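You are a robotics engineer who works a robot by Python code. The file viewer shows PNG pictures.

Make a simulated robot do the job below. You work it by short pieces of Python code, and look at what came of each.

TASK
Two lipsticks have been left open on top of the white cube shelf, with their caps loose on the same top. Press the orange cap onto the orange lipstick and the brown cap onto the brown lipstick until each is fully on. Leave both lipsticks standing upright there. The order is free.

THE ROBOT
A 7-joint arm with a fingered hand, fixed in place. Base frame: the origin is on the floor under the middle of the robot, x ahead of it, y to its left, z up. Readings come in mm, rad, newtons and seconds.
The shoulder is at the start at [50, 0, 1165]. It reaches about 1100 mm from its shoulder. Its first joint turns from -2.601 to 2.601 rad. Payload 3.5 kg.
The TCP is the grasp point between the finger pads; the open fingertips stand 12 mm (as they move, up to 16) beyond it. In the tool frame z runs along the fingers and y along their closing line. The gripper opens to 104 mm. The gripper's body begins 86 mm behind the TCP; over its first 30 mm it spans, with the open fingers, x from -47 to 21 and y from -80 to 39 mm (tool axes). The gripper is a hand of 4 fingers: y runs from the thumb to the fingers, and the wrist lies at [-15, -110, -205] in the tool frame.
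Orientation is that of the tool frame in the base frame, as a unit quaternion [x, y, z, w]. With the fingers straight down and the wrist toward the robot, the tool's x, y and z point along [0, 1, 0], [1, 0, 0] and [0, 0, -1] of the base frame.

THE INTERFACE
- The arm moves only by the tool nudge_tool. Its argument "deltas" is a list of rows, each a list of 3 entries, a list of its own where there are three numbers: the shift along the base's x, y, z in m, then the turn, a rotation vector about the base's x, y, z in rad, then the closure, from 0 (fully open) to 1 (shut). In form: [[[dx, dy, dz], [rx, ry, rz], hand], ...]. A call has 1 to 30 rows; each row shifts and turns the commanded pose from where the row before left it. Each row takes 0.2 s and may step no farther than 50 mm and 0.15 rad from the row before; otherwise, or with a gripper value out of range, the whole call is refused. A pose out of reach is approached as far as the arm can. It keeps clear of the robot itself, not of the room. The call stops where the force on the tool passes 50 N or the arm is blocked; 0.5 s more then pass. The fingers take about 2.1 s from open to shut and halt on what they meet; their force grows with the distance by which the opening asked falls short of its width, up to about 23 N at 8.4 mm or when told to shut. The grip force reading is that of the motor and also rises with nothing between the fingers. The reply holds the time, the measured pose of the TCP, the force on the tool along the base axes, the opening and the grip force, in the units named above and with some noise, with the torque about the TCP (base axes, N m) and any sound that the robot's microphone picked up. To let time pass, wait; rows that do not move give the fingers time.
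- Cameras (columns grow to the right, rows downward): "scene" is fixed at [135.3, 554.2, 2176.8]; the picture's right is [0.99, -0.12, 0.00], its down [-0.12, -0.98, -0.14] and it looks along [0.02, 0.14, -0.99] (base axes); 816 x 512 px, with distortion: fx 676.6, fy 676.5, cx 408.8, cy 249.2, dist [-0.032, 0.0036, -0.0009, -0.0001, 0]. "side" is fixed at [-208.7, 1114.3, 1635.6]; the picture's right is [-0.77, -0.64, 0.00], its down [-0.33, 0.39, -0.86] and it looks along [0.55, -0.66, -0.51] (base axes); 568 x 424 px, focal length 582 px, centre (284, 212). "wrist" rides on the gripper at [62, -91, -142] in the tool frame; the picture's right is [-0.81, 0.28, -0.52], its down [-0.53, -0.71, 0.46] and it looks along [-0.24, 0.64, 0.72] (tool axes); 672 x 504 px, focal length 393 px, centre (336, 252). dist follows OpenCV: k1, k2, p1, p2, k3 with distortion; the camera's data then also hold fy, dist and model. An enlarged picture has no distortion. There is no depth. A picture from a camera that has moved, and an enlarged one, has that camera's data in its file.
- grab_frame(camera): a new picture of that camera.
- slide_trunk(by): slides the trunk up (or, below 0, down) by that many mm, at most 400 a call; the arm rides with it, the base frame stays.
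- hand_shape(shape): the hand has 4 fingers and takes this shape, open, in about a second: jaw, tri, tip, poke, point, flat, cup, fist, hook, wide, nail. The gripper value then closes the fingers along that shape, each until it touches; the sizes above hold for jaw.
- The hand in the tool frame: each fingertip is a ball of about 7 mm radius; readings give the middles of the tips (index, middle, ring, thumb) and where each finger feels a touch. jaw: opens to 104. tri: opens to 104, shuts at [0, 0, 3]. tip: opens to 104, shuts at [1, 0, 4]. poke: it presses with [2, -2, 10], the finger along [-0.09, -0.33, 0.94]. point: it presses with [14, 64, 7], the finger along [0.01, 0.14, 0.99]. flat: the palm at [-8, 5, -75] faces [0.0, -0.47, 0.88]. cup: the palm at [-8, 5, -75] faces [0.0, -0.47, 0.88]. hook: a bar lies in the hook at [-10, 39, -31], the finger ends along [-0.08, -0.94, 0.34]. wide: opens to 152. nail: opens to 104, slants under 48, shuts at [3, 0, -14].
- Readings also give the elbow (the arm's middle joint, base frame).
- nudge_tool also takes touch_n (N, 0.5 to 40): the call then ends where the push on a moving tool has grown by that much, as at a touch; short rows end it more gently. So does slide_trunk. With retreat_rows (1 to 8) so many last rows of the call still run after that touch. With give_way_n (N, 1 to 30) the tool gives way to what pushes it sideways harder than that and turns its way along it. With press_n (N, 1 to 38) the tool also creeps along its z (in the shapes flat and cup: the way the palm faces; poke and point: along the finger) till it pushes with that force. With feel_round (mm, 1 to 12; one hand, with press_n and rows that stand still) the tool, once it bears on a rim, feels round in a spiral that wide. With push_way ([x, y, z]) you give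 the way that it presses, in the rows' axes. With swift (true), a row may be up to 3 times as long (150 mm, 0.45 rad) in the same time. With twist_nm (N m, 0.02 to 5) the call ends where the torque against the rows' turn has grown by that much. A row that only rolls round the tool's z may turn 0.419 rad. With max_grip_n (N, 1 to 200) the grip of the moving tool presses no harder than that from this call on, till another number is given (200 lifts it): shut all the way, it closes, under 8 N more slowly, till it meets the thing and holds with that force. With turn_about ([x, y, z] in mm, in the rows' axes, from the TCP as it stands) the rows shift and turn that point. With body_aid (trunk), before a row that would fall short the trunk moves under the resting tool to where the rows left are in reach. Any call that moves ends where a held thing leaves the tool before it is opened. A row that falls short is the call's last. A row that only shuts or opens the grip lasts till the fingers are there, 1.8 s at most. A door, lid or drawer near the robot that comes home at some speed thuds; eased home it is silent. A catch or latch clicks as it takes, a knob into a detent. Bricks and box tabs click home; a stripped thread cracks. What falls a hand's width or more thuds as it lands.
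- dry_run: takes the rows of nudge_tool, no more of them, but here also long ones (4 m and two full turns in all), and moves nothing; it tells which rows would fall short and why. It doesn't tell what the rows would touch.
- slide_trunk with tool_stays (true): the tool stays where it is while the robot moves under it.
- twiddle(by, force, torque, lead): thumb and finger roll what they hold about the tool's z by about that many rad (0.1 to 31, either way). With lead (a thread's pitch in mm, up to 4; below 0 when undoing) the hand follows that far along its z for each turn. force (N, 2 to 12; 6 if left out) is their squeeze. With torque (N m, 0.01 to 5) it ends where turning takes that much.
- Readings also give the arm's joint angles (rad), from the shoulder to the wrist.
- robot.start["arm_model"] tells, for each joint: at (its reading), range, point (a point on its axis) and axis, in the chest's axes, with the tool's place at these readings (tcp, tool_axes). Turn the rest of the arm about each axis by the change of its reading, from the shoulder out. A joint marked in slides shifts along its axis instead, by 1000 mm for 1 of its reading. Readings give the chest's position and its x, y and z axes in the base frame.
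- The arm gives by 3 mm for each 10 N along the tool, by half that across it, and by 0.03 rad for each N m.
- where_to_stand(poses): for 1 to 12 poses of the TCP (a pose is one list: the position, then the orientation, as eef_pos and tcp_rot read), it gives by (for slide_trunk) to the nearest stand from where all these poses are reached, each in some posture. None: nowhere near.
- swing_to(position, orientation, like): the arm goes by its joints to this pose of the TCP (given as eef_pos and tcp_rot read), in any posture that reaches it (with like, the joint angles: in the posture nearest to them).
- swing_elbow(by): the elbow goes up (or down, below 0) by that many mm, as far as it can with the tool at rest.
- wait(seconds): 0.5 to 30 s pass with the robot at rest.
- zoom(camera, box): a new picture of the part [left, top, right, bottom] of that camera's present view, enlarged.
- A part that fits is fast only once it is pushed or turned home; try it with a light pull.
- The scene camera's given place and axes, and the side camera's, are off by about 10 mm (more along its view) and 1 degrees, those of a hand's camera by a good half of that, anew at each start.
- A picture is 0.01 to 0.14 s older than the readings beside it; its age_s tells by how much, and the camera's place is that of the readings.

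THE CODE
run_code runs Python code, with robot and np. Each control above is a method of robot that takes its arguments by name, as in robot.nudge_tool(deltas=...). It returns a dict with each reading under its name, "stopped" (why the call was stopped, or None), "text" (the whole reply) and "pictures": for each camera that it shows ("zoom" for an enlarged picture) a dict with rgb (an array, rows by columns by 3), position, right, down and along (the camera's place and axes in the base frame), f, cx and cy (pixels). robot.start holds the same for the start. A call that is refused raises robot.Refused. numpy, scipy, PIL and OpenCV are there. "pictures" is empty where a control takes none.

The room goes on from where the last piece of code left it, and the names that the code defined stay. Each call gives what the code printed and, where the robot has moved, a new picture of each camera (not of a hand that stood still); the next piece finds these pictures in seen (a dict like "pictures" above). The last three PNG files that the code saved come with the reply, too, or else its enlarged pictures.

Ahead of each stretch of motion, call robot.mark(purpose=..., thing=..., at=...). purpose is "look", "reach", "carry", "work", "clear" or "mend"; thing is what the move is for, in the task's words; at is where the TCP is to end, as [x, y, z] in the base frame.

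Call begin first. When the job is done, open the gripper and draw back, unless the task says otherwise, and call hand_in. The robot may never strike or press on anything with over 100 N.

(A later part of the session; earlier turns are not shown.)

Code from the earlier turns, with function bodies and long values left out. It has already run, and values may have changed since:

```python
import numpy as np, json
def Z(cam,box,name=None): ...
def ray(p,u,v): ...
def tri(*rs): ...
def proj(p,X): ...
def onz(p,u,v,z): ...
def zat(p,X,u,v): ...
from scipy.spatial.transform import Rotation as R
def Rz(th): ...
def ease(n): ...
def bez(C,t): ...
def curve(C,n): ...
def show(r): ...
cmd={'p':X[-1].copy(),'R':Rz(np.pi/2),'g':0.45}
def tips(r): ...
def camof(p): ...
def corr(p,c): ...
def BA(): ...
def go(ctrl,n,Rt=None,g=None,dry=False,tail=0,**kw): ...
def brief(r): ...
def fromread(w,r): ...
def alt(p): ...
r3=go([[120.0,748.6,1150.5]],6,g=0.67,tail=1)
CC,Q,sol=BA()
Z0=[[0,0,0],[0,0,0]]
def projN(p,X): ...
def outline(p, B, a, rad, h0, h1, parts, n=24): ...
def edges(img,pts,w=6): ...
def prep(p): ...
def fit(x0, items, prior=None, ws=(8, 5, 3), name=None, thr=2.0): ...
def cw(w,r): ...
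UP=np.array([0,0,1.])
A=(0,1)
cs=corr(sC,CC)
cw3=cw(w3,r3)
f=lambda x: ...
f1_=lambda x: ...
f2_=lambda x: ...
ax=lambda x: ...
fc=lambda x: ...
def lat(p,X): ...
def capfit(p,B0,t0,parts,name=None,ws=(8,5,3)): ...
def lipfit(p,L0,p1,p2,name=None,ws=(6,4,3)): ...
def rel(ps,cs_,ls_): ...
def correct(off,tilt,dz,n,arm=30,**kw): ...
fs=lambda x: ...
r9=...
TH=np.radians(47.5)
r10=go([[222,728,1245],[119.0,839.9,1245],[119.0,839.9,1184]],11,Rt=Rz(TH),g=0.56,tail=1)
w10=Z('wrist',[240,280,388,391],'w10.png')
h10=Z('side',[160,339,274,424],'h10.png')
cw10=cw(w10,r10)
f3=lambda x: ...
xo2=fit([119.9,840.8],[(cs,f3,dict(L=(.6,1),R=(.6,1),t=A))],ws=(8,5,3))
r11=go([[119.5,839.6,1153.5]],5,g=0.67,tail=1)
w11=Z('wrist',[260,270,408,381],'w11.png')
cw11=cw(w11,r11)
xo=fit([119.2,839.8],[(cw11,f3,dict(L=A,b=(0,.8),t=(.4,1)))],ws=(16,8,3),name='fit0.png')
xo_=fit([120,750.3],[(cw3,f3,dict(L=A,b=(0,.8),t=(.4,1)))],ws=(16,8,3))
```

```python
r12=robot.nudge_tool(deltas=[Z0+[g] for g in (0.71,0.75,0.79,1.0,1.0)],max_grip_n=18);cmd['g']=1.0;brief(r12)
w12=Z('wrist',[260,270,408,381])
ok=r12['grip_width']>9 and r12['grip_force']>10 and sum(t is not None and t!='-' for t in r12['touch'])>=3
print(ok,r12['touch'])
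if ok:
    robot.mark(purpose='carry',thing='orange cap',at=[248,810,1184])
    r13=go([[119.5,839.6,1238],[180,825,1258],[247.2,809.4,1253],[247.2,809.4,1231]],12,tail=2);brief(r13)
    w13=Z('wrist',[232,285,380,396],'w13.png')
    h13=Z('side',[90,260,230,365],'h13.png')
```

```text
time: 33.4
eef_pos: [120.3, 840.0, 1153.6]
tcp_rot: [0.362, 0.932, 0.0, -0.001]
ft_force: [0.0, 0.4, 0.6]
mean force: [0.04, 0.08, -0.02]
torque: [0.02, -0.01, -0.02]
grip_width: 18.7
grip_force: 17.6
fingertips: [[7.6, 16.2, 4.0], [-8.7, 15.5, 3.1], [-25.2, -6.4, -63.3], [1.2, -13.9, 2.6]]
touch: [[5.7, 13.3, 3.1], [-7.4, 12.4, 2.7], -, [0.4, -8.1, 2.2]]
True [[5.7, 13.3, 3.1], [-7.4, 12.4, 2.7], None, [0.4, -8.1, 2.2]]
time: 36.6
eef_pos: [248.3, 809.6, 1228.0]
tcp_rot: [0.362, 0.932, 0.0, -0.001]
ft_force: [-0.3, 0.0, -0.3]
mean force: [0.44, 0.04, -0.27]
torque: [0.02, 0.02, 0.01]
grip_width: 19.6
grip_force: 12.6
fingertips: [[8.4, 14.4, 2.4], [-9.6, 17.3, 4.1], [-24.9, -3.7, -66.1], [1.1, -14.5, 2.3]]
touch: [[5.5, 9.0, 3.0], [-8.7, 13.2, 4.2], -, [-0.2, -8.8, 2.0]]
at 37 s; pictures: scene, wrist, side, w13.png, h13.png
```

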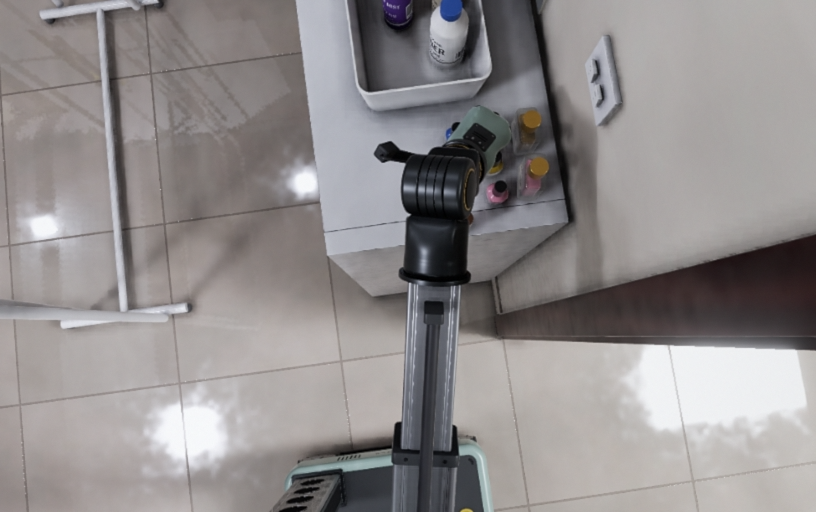

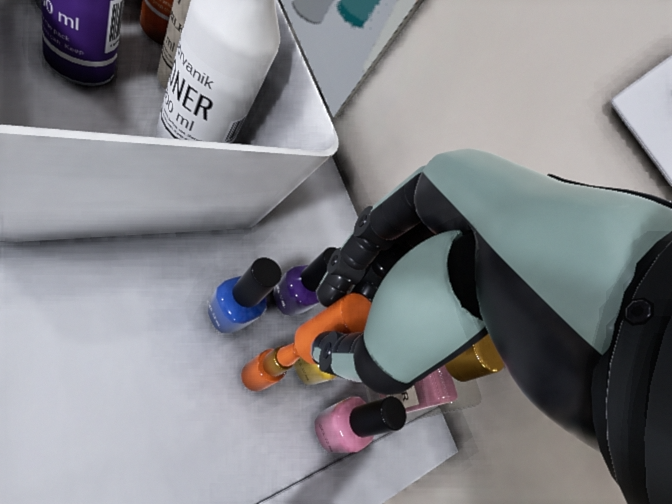

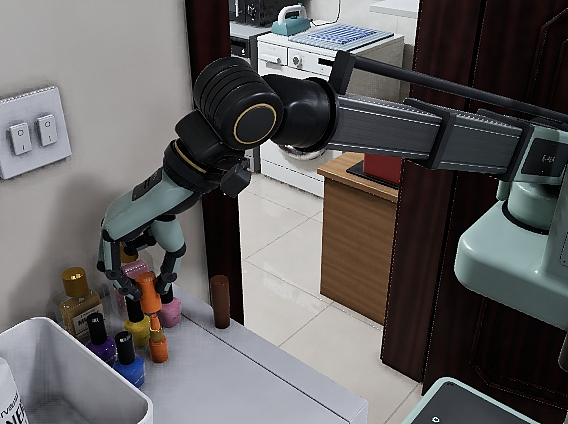

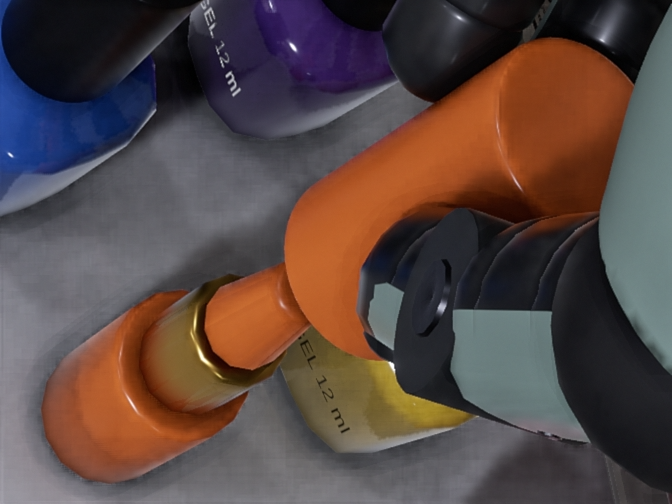

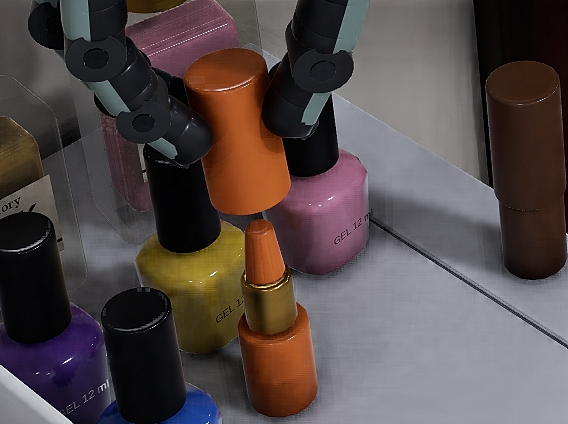

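```python
ch13=corr(h13,CC);cw13=cw(w13,r13)
# rough centres of the cap's top and bottom
top,e=tri(ray(ch13,225,73),ray(cw13,572,132));bot,e2=tri(ray(ch13,249,188),ray(cw13,357,268))
print(top,e,bot,e2,np.linalg.norm(top-bot))
a=(top-bot)/(top-bot)[2]*1000
xh=fit(np.r_[bot,a[:2]],[(ch13,fc,dict(L=(0,.35),R=(0,.35),b=A,t=A)),(cw13,fc,dict(L=A,b=(0,.85),t=(.5,1)))],ws=(12,8,5,3),name='fit2.png');print('held cap',xh)
xl=fit([248,810,1119.5,10.3,7.5],[(ch13,f1_,dict(L=(.1,1),R=(.1,1))),(ch13,f2_,dict(L=A,R=A)),(cw13,f1_,dict(L=(.1,1),R=(.1,1))),(cw13,f2_,dict(L=(.4,1),R=(.4,1)))],prior=lambda x:np.array([(x[2]-1119.5)*10,(x[3]-10.38)*5,(x[4]-7.47)*5]),ws=(12,6,3),name='fit1.png');print('lipstick',xl)
```

```text
[ 253.74  809.61 1237.89] [np.float64(0.4849765652246383), np.float64(0.4849765652248596)] [ 250.31  808.61 1197.03] [np.float64(1.4612468108130037), np.float64(1.4612468108129442)] 41.00787808526299
rms px 1.5707645836845203
held cap [ 250.95  808.28 1195.91   94.83   14.19]
rms px 1.126619505043965
lipstick [ 249.19  809.3  1119.5    10.49    7.32]
at 37 s; pictures: fit2.png, fit1.png
```

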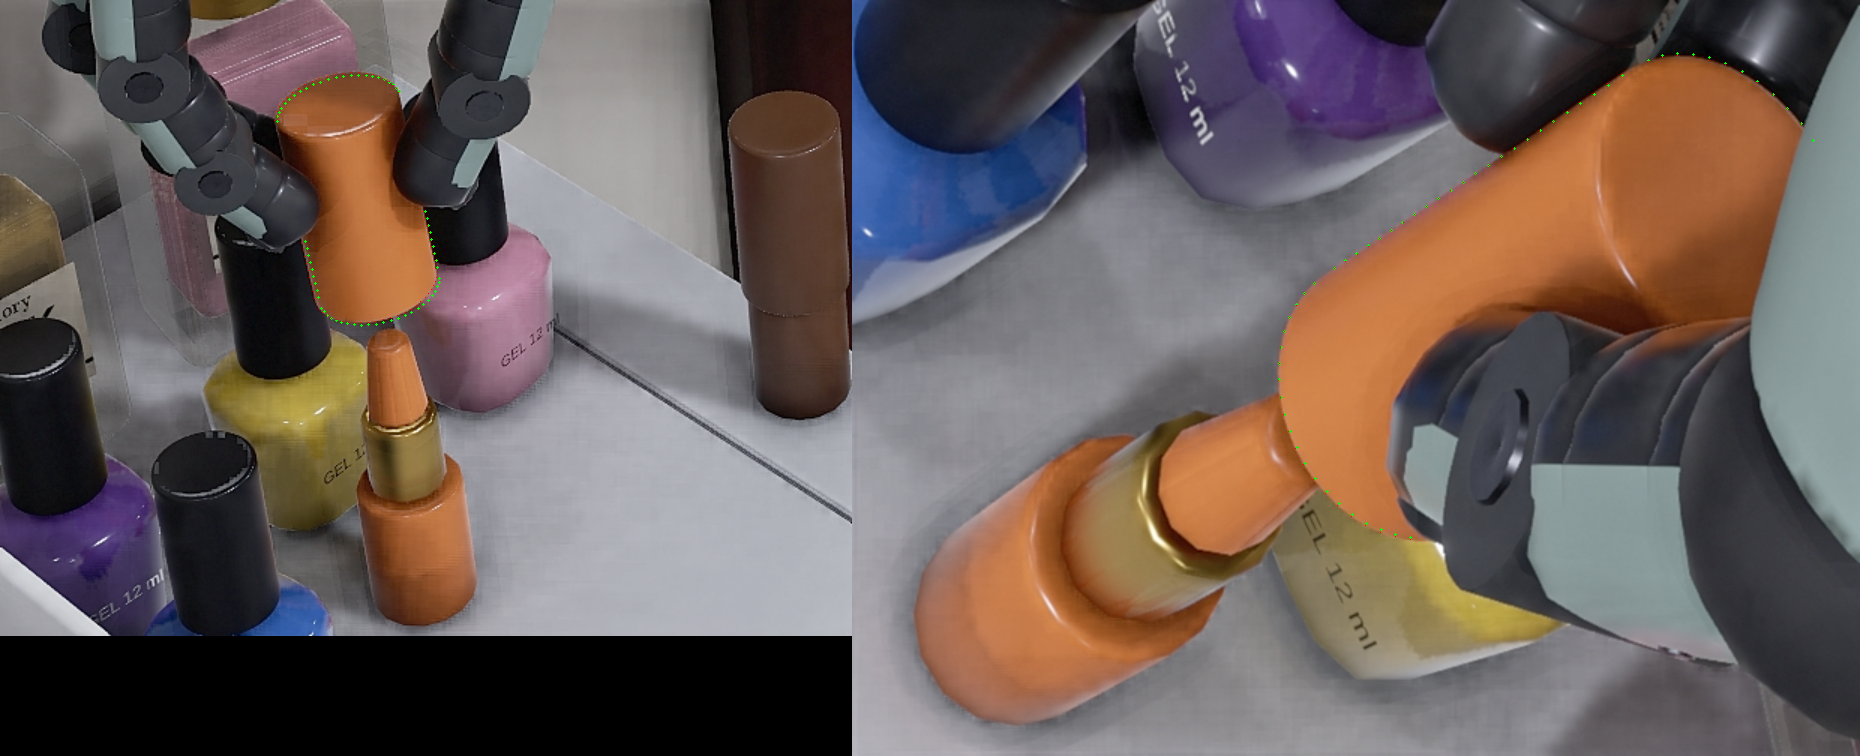

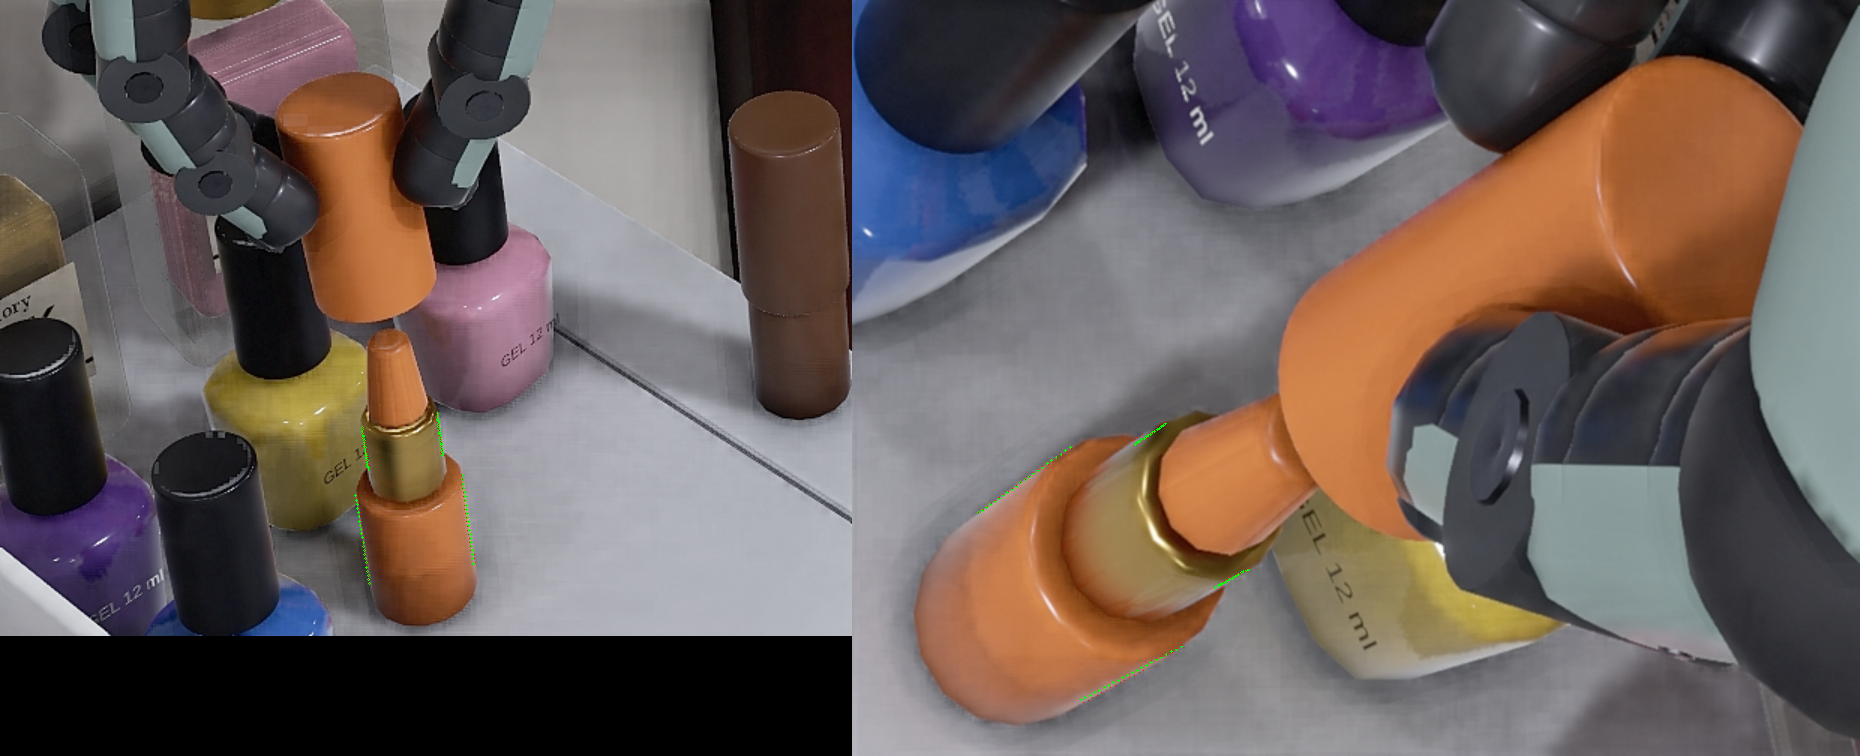

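```python
PS=dict(L=(0,.35),R=(0,.35),b=A,t=A);PW=dict(L=A,b=(0,.85),t=(.5,.95))
def measure(chs,cws,B0,t0,L0,collar=True):
    c_s=capfit(chs,B0,t0,PS,'fit0.png',ws=(10,6,3))
    c_w=capfit(cws,B0,t0,PW,'fit1.png',ws=(14,8,5,3))
    l_s=lipfit(chs,L0,dict(L=(.1,1),R=(.1,1)),dict(L=A,R=A) if collar else None)
    l_w=lipfit(cws,L0,dict(L=(.1,1),R=(.1,1)),dict(L=(.4,1),R=(.4,1)) if collar else None,'fit2.png',ws=(12,6,3))
    print(c_s,c_w,l_s,l_w,sep='\n')
    return rel([chs,cws],[c_s,c_w],[l_s,l_w])
off,tilt=measure(ch13,cw13,[250.8,808.6,1196.3],[92,14],[248.8,809.6,1119.5]);print(off,tilt)
if np.linalg.norm(off)<4 and abs(tilt[0]-92)<30 and abs(tilt[1]-14)<30:
    w=np.array([tilt[1],-tilt[0],0])/1000
    rB=np.array([2.5,-1.0,-31.8])
    d=R.from_rotvec(w).apply(rB)-rB
    p=cmd['p']-np.r_[off,0]-d
    r14=go([p+[0,0,0],p+[0,0,-2],p+[0,0,-11]],7,Rt=R.from_rotvec(w)*cmd['R'],tail=2);brief(r14);print(cmd['p'])
    w14=Z('wrist',[232,285,380,396],'w14.png')
    h14=Z('side',[90,260,230,365],'h14.png')
```

```text
rms px 0.42080534263336367
rms px 0.36235301987125823
rms px 0.6481695037166235
rms px 1.2877569343055821
[ 250.8   809.21 1197.12   84.49    8.06]
[ 250.36  808.02 1196.85   80.44   13.55]
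[ 248.8   809.58 1119.5    10.29    7.23]
[ 248.89  809.17 1119.5    10.57    7.41]
lateral [-0.79  1.46] [-53.09   5.99]
[ 2.71 -0.84] [77.3  12.78]
time: 38.5
eef_pos: [242.7, 809.9, 1217.6]
tcp_rot: [0.361, 0.932, 0.019, 0.032]
ft_force: [0.0, -0.2, -0.5]
mean force: [0.14, -0.48, -0.21]
torque: [0.01, 0.01, 0.01]
grip_width: 17.9
grip_force: 14.4
fingertips: [[7.9, 12.5, 2.4], [-10.6, 17.5, 4.9], [-24.9, -3.7, -66.1], [1.1, -14.5, 2.3]]
touch: [[4.1, 9.1, 3.3], [-9.7, 12.5, 5.0], -, [-0.1, -8.4, 1.5]]
[ 242.04  809.83 1219.72]
at 39 s; pictures: scene, wrist, side, fit2.png, w14.png, h14.png
```

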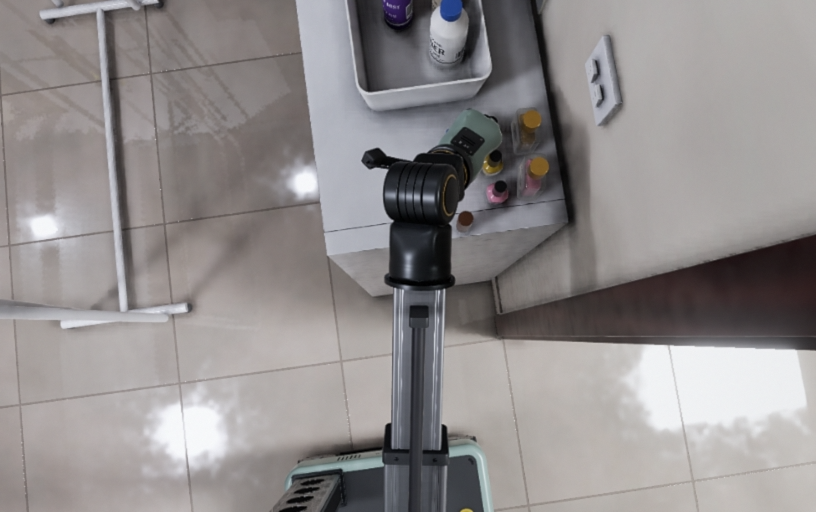

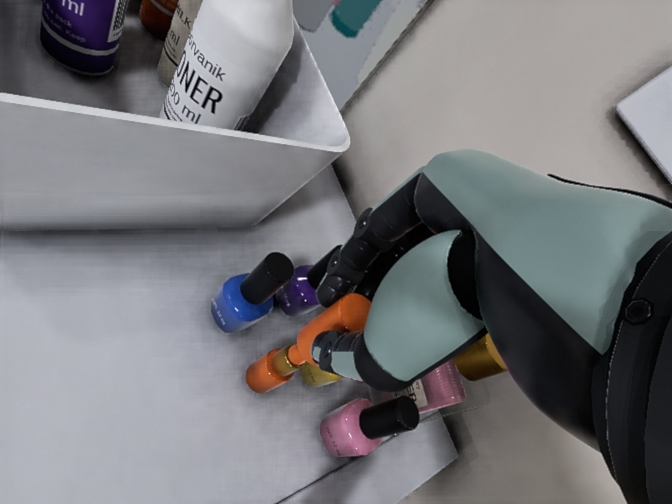

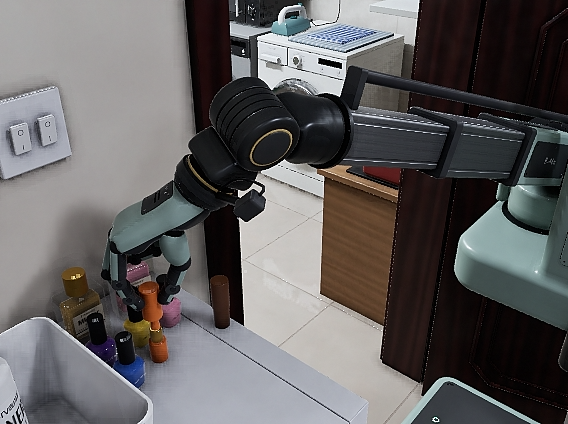

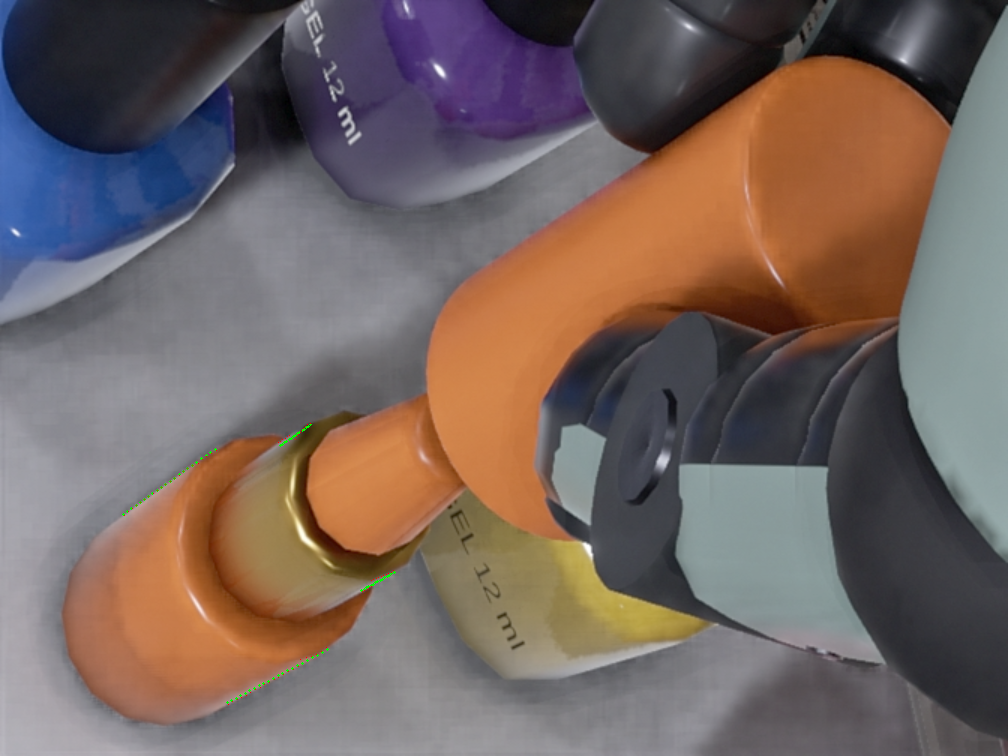

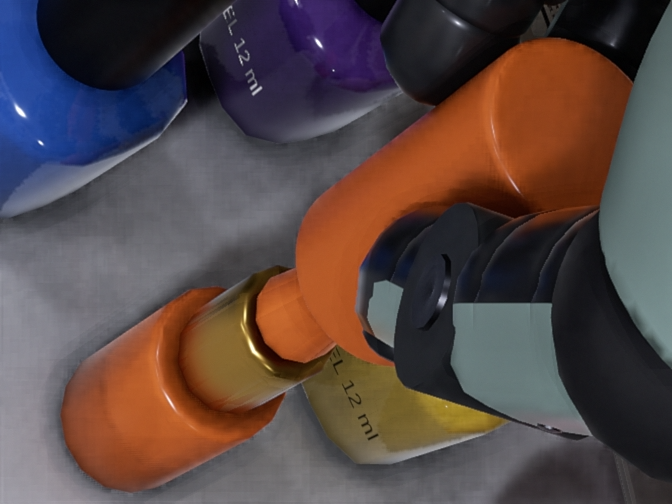

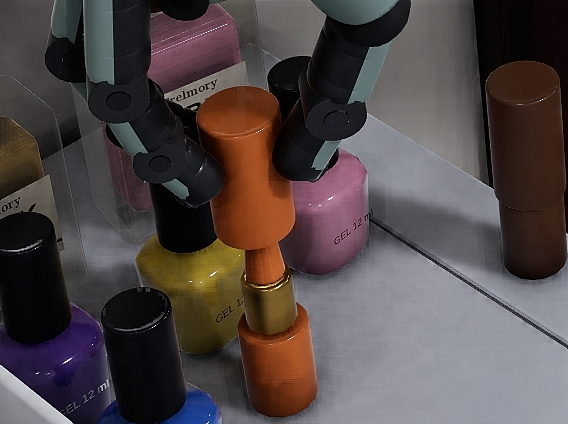

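```python
ch14=corr(h14,CC);cw14=cw(w14,r14)
top,e=tri(ray(ch14,238,111),ray(cw14,568,132));bot,e2=tri(ray(ch14,255,223),ray(cw14,366,272))
print(top,e,bot,e2)
a=(top-bot)/(top-bot)[2]*1000
xh=fit(np.r_[bot,a[:2]],[(ch14,fc,PS),(cw14,fc,PW)],ws=(12,8,5,3));print('held cap',xh)
off,tilt=measure(ch14,cw14,xh[:3],xh[3:],[248.8,809.6,1119.5]);print(off,tilt)
```

```text
[ 248.8   810.13 1226.54] [np.float64(1.1610643176673419), np.float64(1.1610643176672295)] [ 249.98  808.75 1183.98] [np.float64(1.4368093448337842), np.float64(1.4368093448338917)]
rms px 1.957837879557049
held cap [ 250.92  808.5  1183.82  -26.29   27.44]
rms px 0.8883358296685098
rms px 0.9013702509447404
rms px 0.6348461246047897
rms px 1.1816783560771147
[ 250.78  809.34 1185.24  -16.67   19.08]
[ 248.63  807.6  1186.16  -35.85   31.49]
[ 248.8   809.58 1119.5    10.3     7.22]
[ 249.17  807.95 1119.5    10.62    7.35]
lateral [-0.88  0.23] [ -6.8  -38.37]
[1.48 0.09] [-35.65  31.53]
at 39 s; pictures: fit0.png, fit1.png, fit2.png
```

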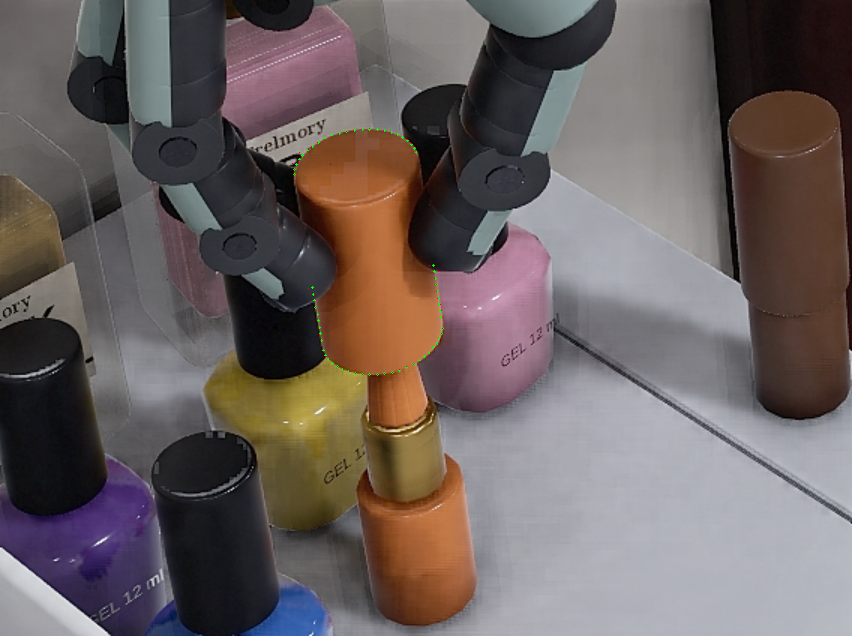

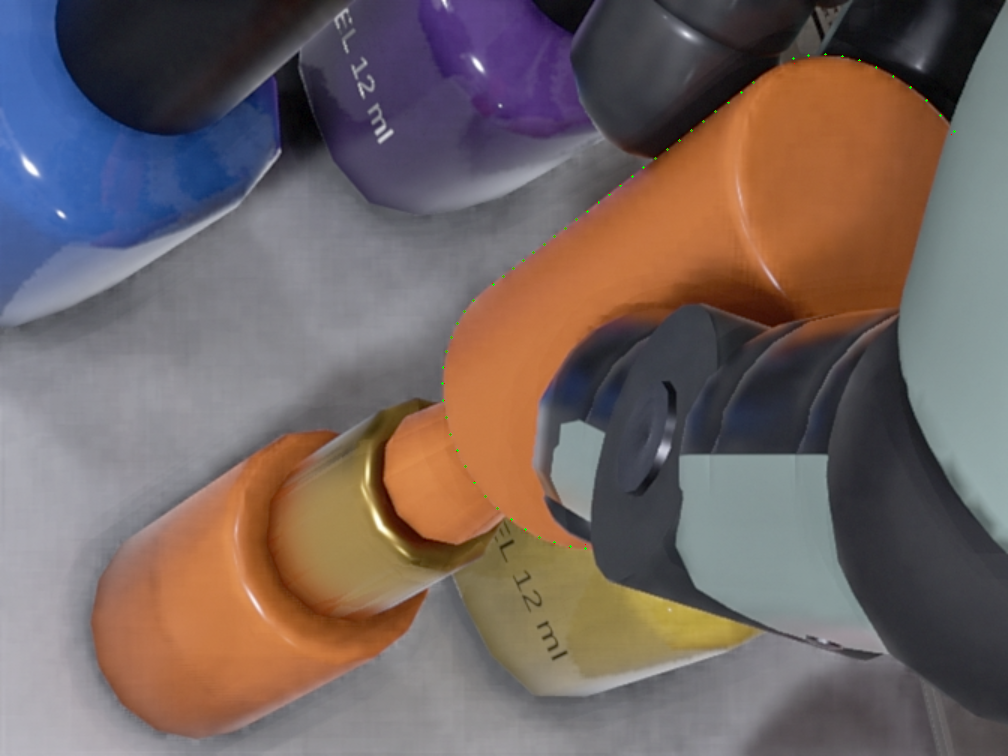

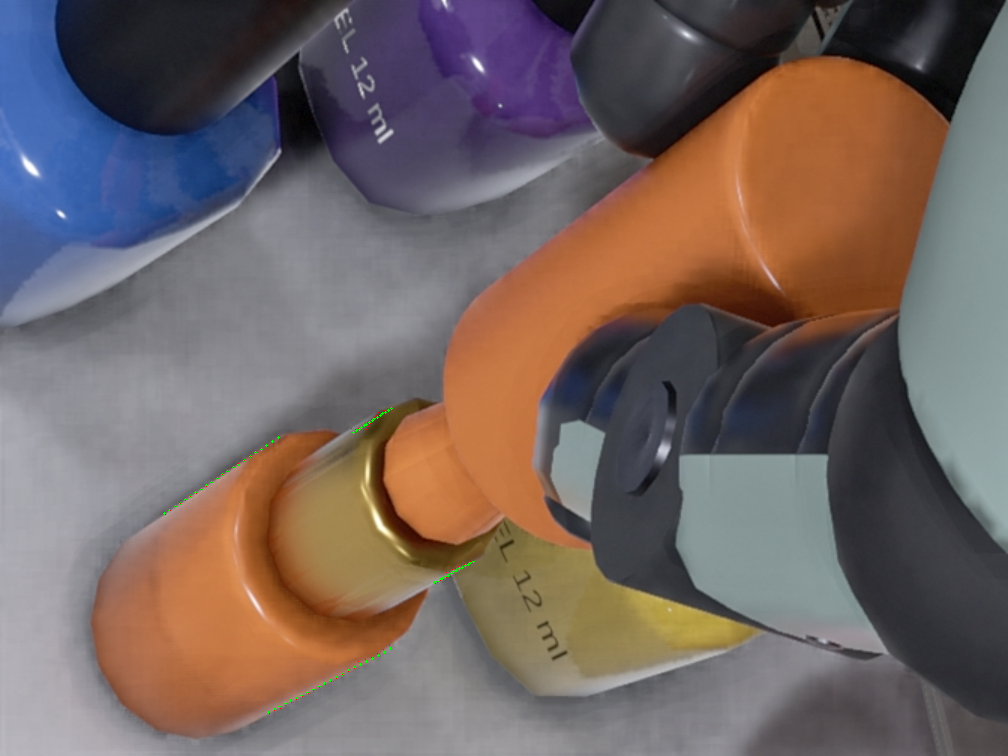

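```python
off=np.array([1.5,0.1]);tilt=np.array([-32.,28.])
Rw=R.from_rotvec([0,0,-0.05])*R.from_rotvec(np.array([tilt[1],-tilt[0],0])/1000)
rB=np.array([7.3,-1.0,-32.0]);d=Rw.apply(rB)-rB
p=cmd['p']-np.r_[off,0]-d
r15=go([p,p+[0,0,-2],p+[0,0,-11]],5,Rt=Rw*cmd['R'],tail=2,max_grip_n=14);brief(r15);print(cmd['p'])
w15=Z('wrist',[232,285,380,396],'w15.png')
h15=Z('side',[90,260,230,365],'h15.png')
ch15=corr(h15,CC);cw15=cw(w15,r15)
off,tilt=measure(ch15,cw15,[248.9,809.2,1174.5],[0,0],[248.8,809.6,1119.5]);print(off,tilt)
```

```text
time: 40.6
eef_pos: [243.6, 809.0, 1208.7]
tcp_rot: [0.385, 0.922, 0.026, 0.014]
ft_force: [0.7, -0.5, -0.5]
mean force: [0.15, 0.35, -0.04]
torque: [-0.03, 0.02, -0.02]
grip_width: 19.7
grip_force: 13.6
fingertips: [[9.4, 12.8, 2.8], [-8.2, 17.3, 4.3], [-24.9, -3.7, -66.1], [-0.7, -14.1, 2.3]]
touch: [[5.6, 8.6, 3.3], [-7.9, 12.9, 2.8], -, [-0.9, -8.9, 1.4]]
[ 241.58  809.15 1208.95]
rms px 0.8382872540000721
rms px 0.747611667645405
rms px 0.6327801957778485
rms px 1.2425318345515322
[ 248.71  809.36 1176.84    9.6    10.67]
[ 247.89  806.61 1178.46  -14.51   15.25]
[ 248.79  809.57 1119.5    10.28    7.2 ]
[ 249.22  807.62 1119.5    10.58    7.49]
lateral [0.22 0.71] [-14.19 -17.89]
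[ 0.53 -0.62] [-1.52 17.96]
at 41 s; pictures: scene, wrist, side, fit0.png, fit1.png, fit2.png
```

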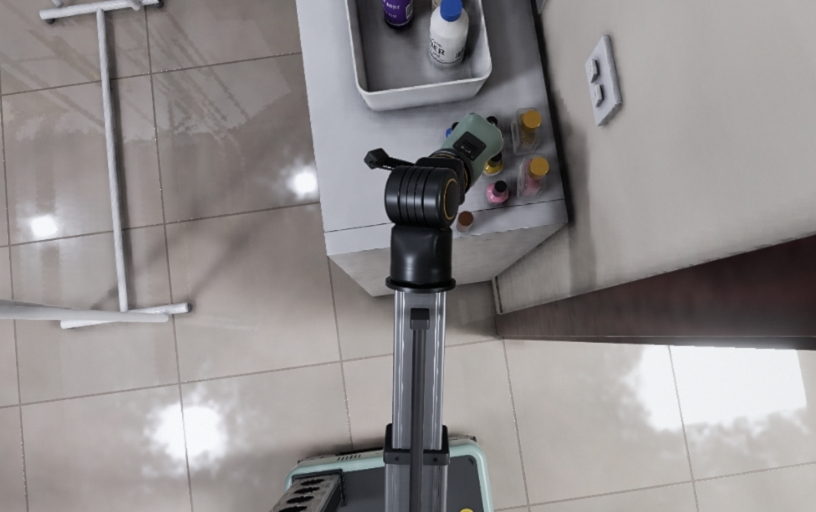

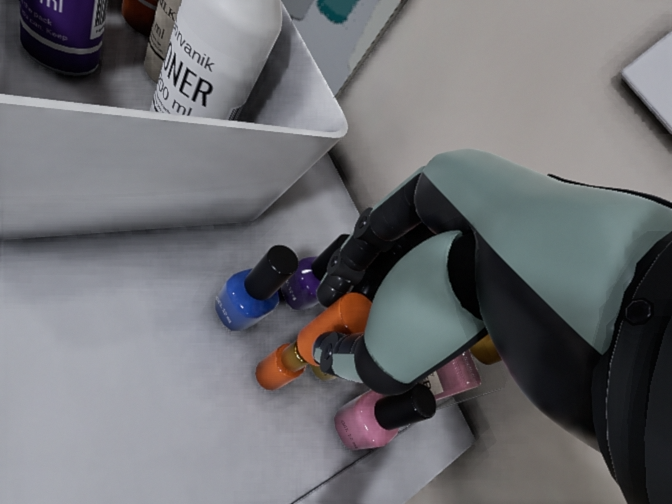

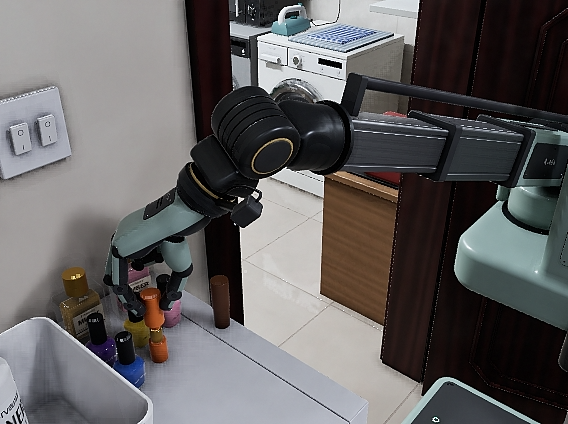

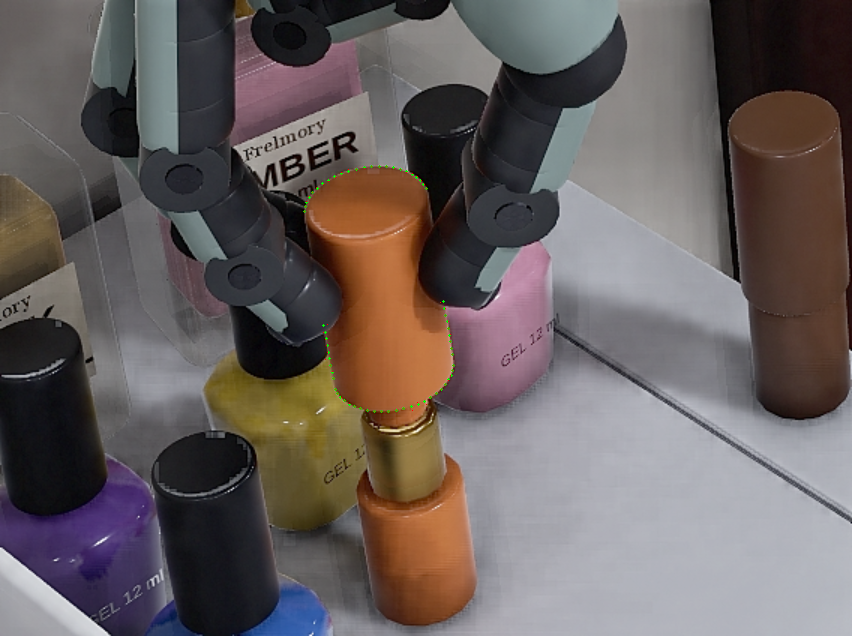

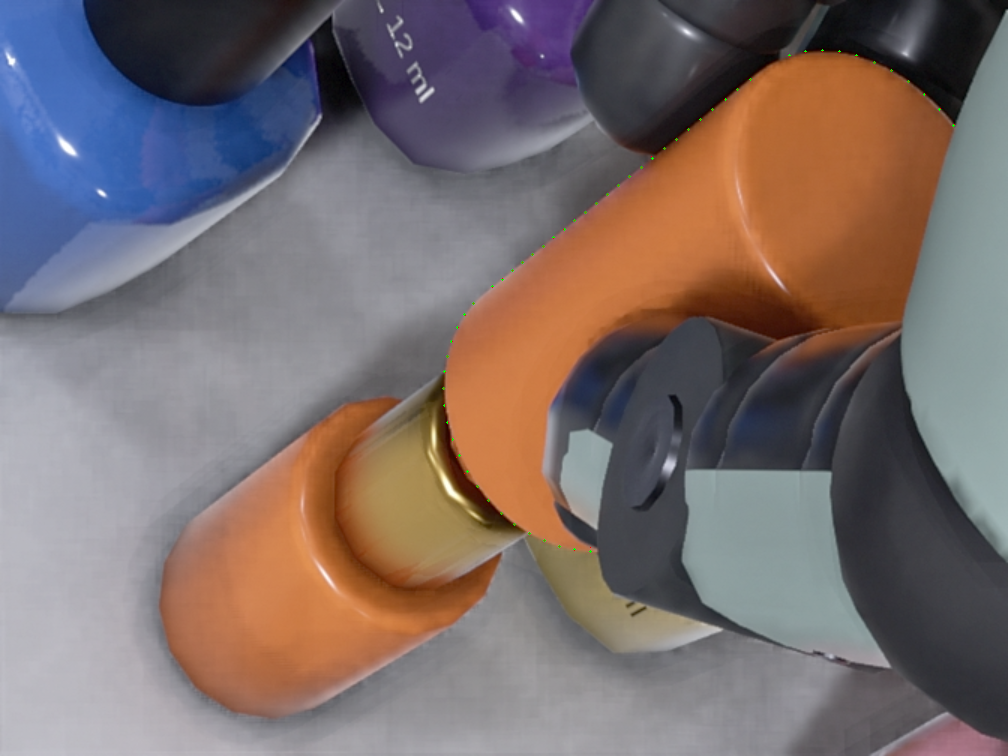

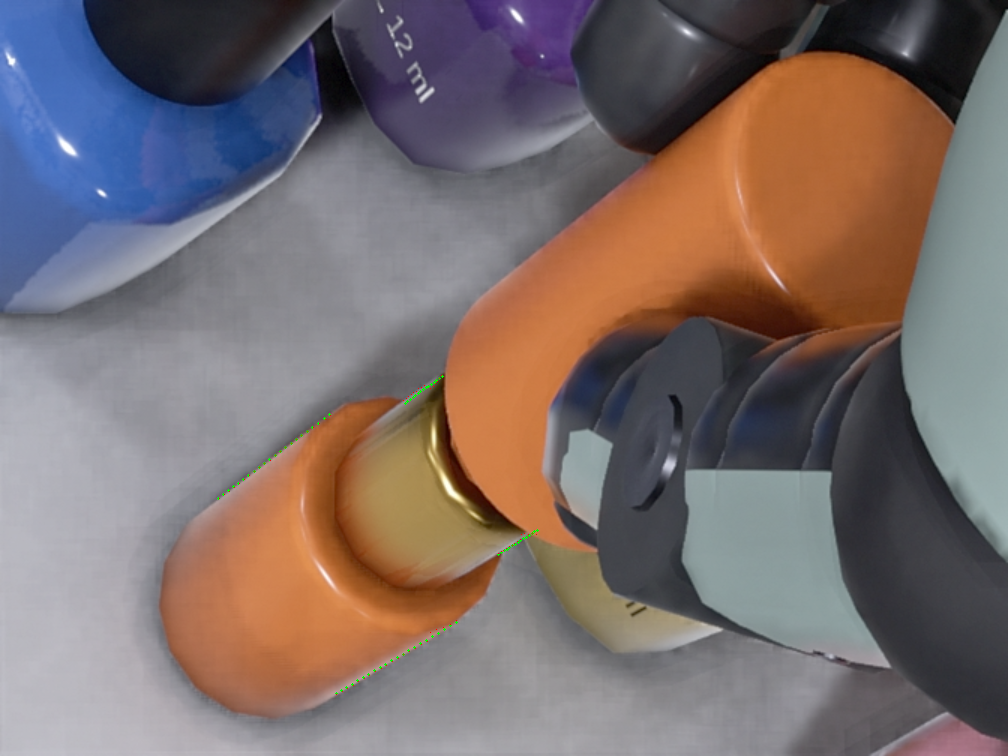

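```python
robot.mark(purpose='work',thing='orange cap onto the orange lipstick',at=[243.3,809.2,1181])
rows=[[[-0.0002,0.00008,-0.002],[0.007,0,0],1.0] for i in range(2)]+[[[0,0,-0.003],[0,0,0],1.0] for i in range(10)]
r16=robot.nudge_tool(deltas=rows,touch_n=3.5);brief(r16)
cmd['R']=R.from_rotvec([0.014,0,0])*cmd['R']
w16=Z('wrist',[232,285,380,396],'w16.png')
h16=Z('side',[90,270,230,375],'h16.png')
ch16=corr(h16,CC)
c16=capfit(ch16,[248.8,809.6,r16['eef_pos'][2]-31.5],[0,0],dict(b=A,t=A),'fit0.png',ws=(10,6,3));print(c16)
```

```text
time: 43.5
eef_pos: [242.1, 809.3, 1180.3]
tcp_rot: [0.386, 0.922, 0.033, 0.013]
ft_force: [-0.4, -0.1, 2.1]
torque: [0.04, 0.03, -0.02]
grip_width: 18.7
grip_force: 14.2
fingertips: [[8.1, 12.8, 3.0], [-9.5, 16.1, 2.7], [-24.9, -3.7, -66.1], [-0.7, -14.1, 2.3]]
touch: [[3.8, 9.3, 2.8], [-7.6, 12.9, 3.1], -, [-0.7, -9.6, 3.0]]
stopped in row 12: the force on the tool changed by as much as was asked; the commanded pose now lies on the row's line, as far along as the tool got
rms px 0.6233436851976804
[ 248.51  808.95 1149.13  -11.03  -11.18]
at 44 s; pictures: scene, wrist, side, w16.png, h16.png, fit0.png
```

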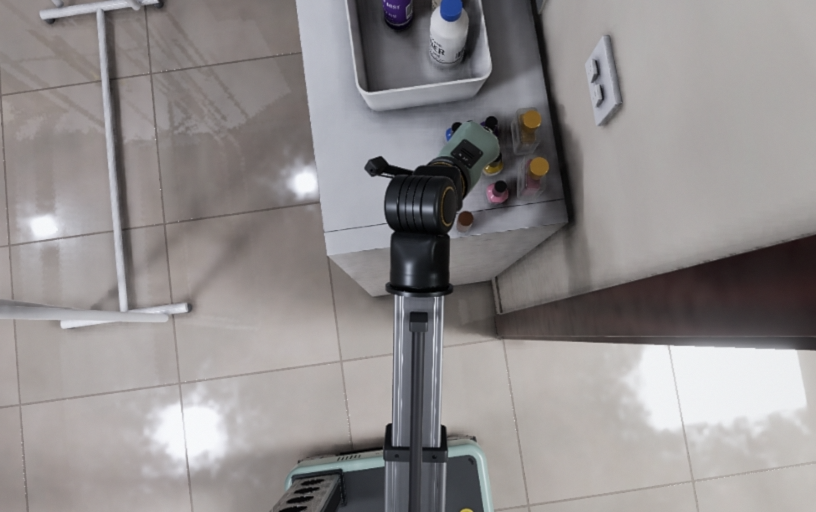

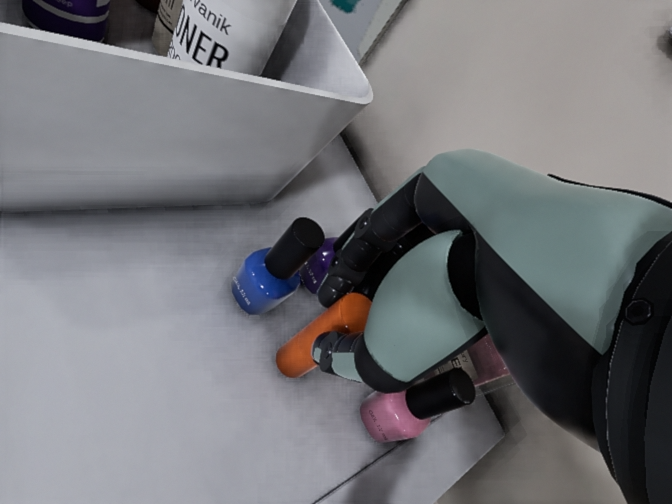

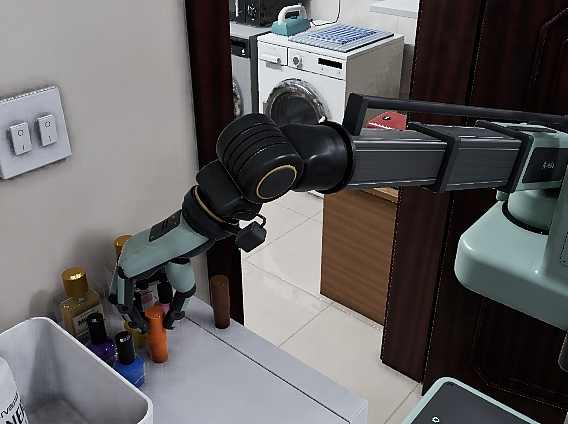

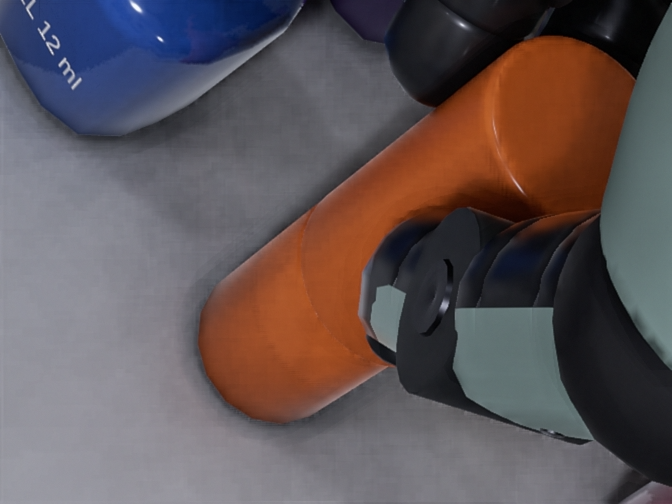

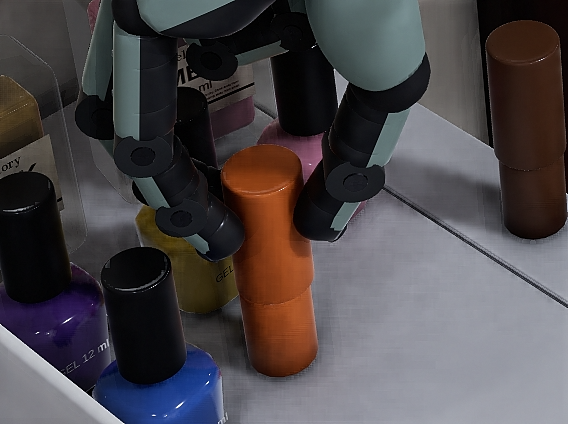

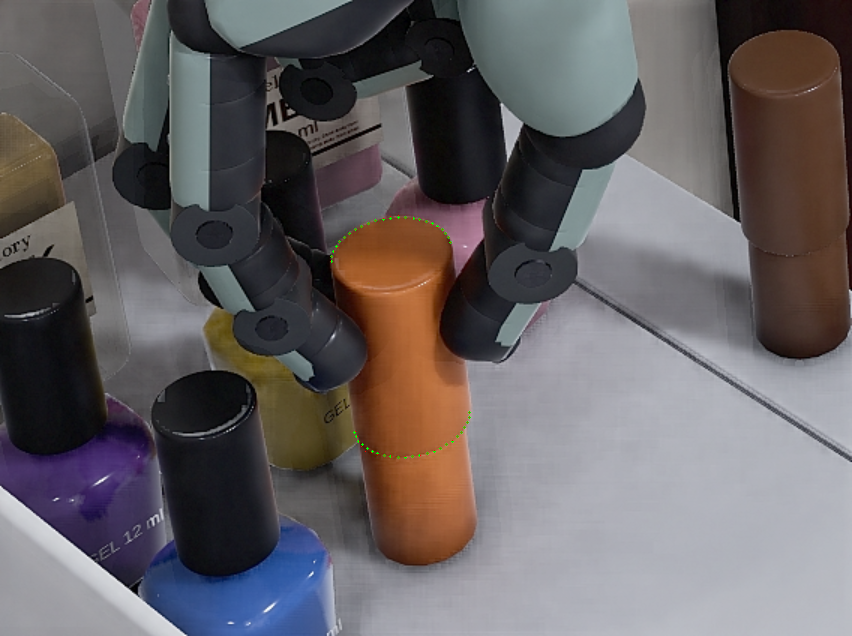

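```python
rows=[[[0,0,-0.0012],[0,0,0],1.0] for i in range(10)]
r17=robot.nudge_tool(deltas=rows,touch_n=15);brief(r17)
w17=Z('wrist',[232,285,380,396],'w17.png')
h17=Z('side',[90,270,230,375],'h17.png')
c17=capfit(corr(h17,CC),[248.5,809,1149],[0,0],dict(b=A,t=A),ws=(10,6,3));print(c17)
```

```text
time: 46.0
eef_pos: [242.0, 809.4, 1173.3]
tcp_rot: [0.385, 0.922, 0.034, 0.014]
ft_force: [0.7, -0.2, 10.5]
torque: [0.0, -0.04, -0.02]
grip_width: 19.3
grip_force: 14.5
fingertips: [[9.4, 12.8, 4.1], [-9.5, 16.1, 2.7], [-24.9, -3.7, -66.1], [0.5, -13.1, 1.0]]
touch: [[4.5, 10.7, 2.9], [-8.2, 13.4, 2.4], -, [-0.3, -7.0, 1.8]]
heard: snap
rms px 1.0082315065251124
[ 248.3   809.04 1148.64    2.67   -3.22]
at 46 s; pictures: scene, wrist, side, w17.png, h17.png
```

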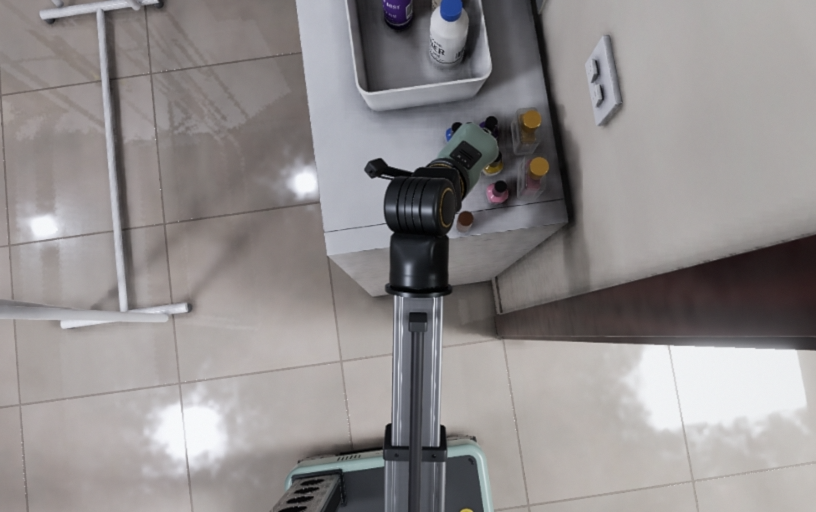

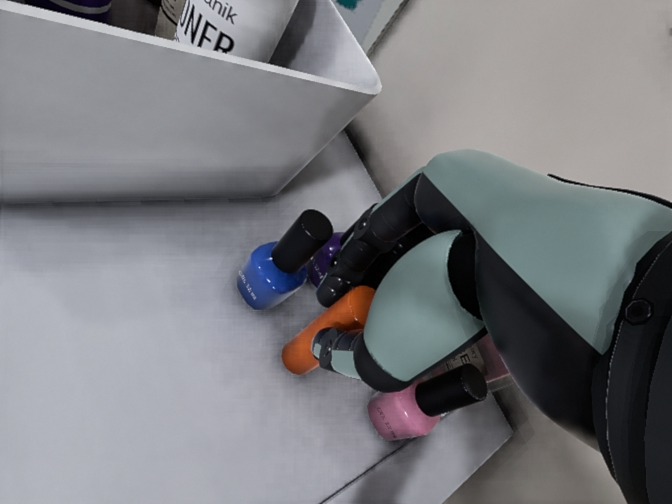

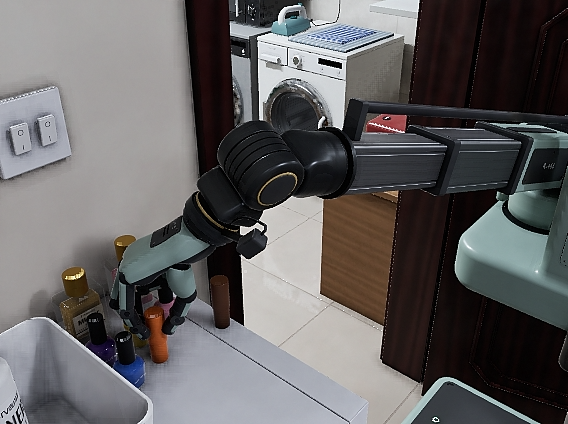

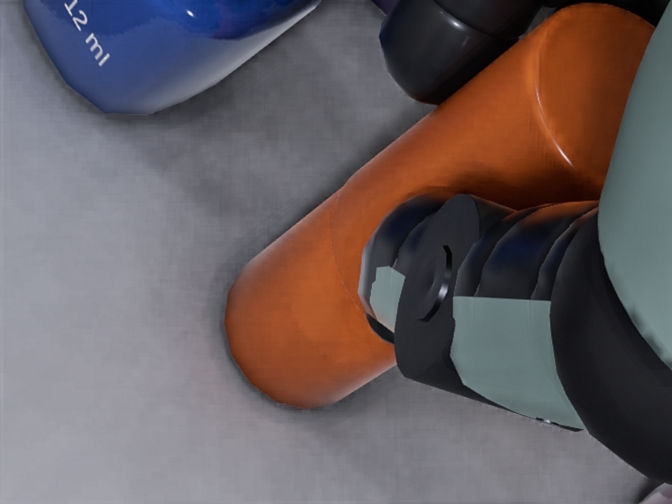

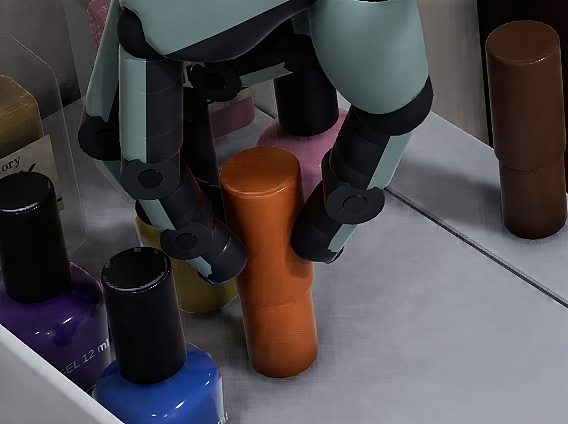

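```python
robot.mark(purpose='clear',thing='orange lipstick',at=[135,640,1280])
rows=[[[0,0,0.003],[0,0,0],1.0],Z0+[0.78],[[0.0005,0.0005,0],[0,0,0],0.70],[[0.0007,0.0005,0],[0,0,0],0.64],[[0,0,0.002],[0,0,0],0.64],[[0,0,0.008],[0,0,0],0.64],[[0,0,0.016],[0,0,0],0.64],[[0,0,0.024],[0,0,0],0.60]]
p0=np.array([243.2,810.4,1223.5])
ts=np.linspace(0,1,400);XX=np.array([bez([p0,p0+[0,0,50],[135,640,1280]],t) for t in ts]);L=np.r_[0,np.cumsum(np.linalg.norm(np.diff(XX,axis=0),axis=1))]
s=np.r_[0,np.cumsum([26,30,33,33,33,30,22,13,5])];s=s/s[-1]
Xs=np.array([[np.interp(a*L[-1],L,XX[:,i]) for i in range(3)] for a in s])
gs=[0.54,0.45,0.36,0.27,0.18,0.09,0,0,0]
rows+=[[list((Xs[i+1]-Xs[i])/1000),[0,0,0],gs[i]] for i in range(9)]
r18=robot.nudge_tool(deltas=rows);brief(r18)
eA=Z('side',[110,295,210,370],'eA.png')
eB=Z('side',[175,265,275,340],'eB.png')
eT=Z('scene',[350,100,570,250],'eT.png')
```

```text
time: 50.9
eef_pos: [135.0, 639.8, 1278.7]
tcp_rot: [0.387, 0.922, 0.034, 0.014]
ft_force: [0.5, 0.0, 0.1]
torque: [0.0, 0.02, -0.01]
grip_width: 97.7
grip_force: 0.0
fingertips: [[9.2, 58.5, 2.6], [-8.0, 58.9, 4.0], [-25.1, -6.9, -56.5], [-0.7, -58.5, 1.5]]
at 51 s; pictures: scene, wrist, side, eA.png, eB.png, eT.png
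```

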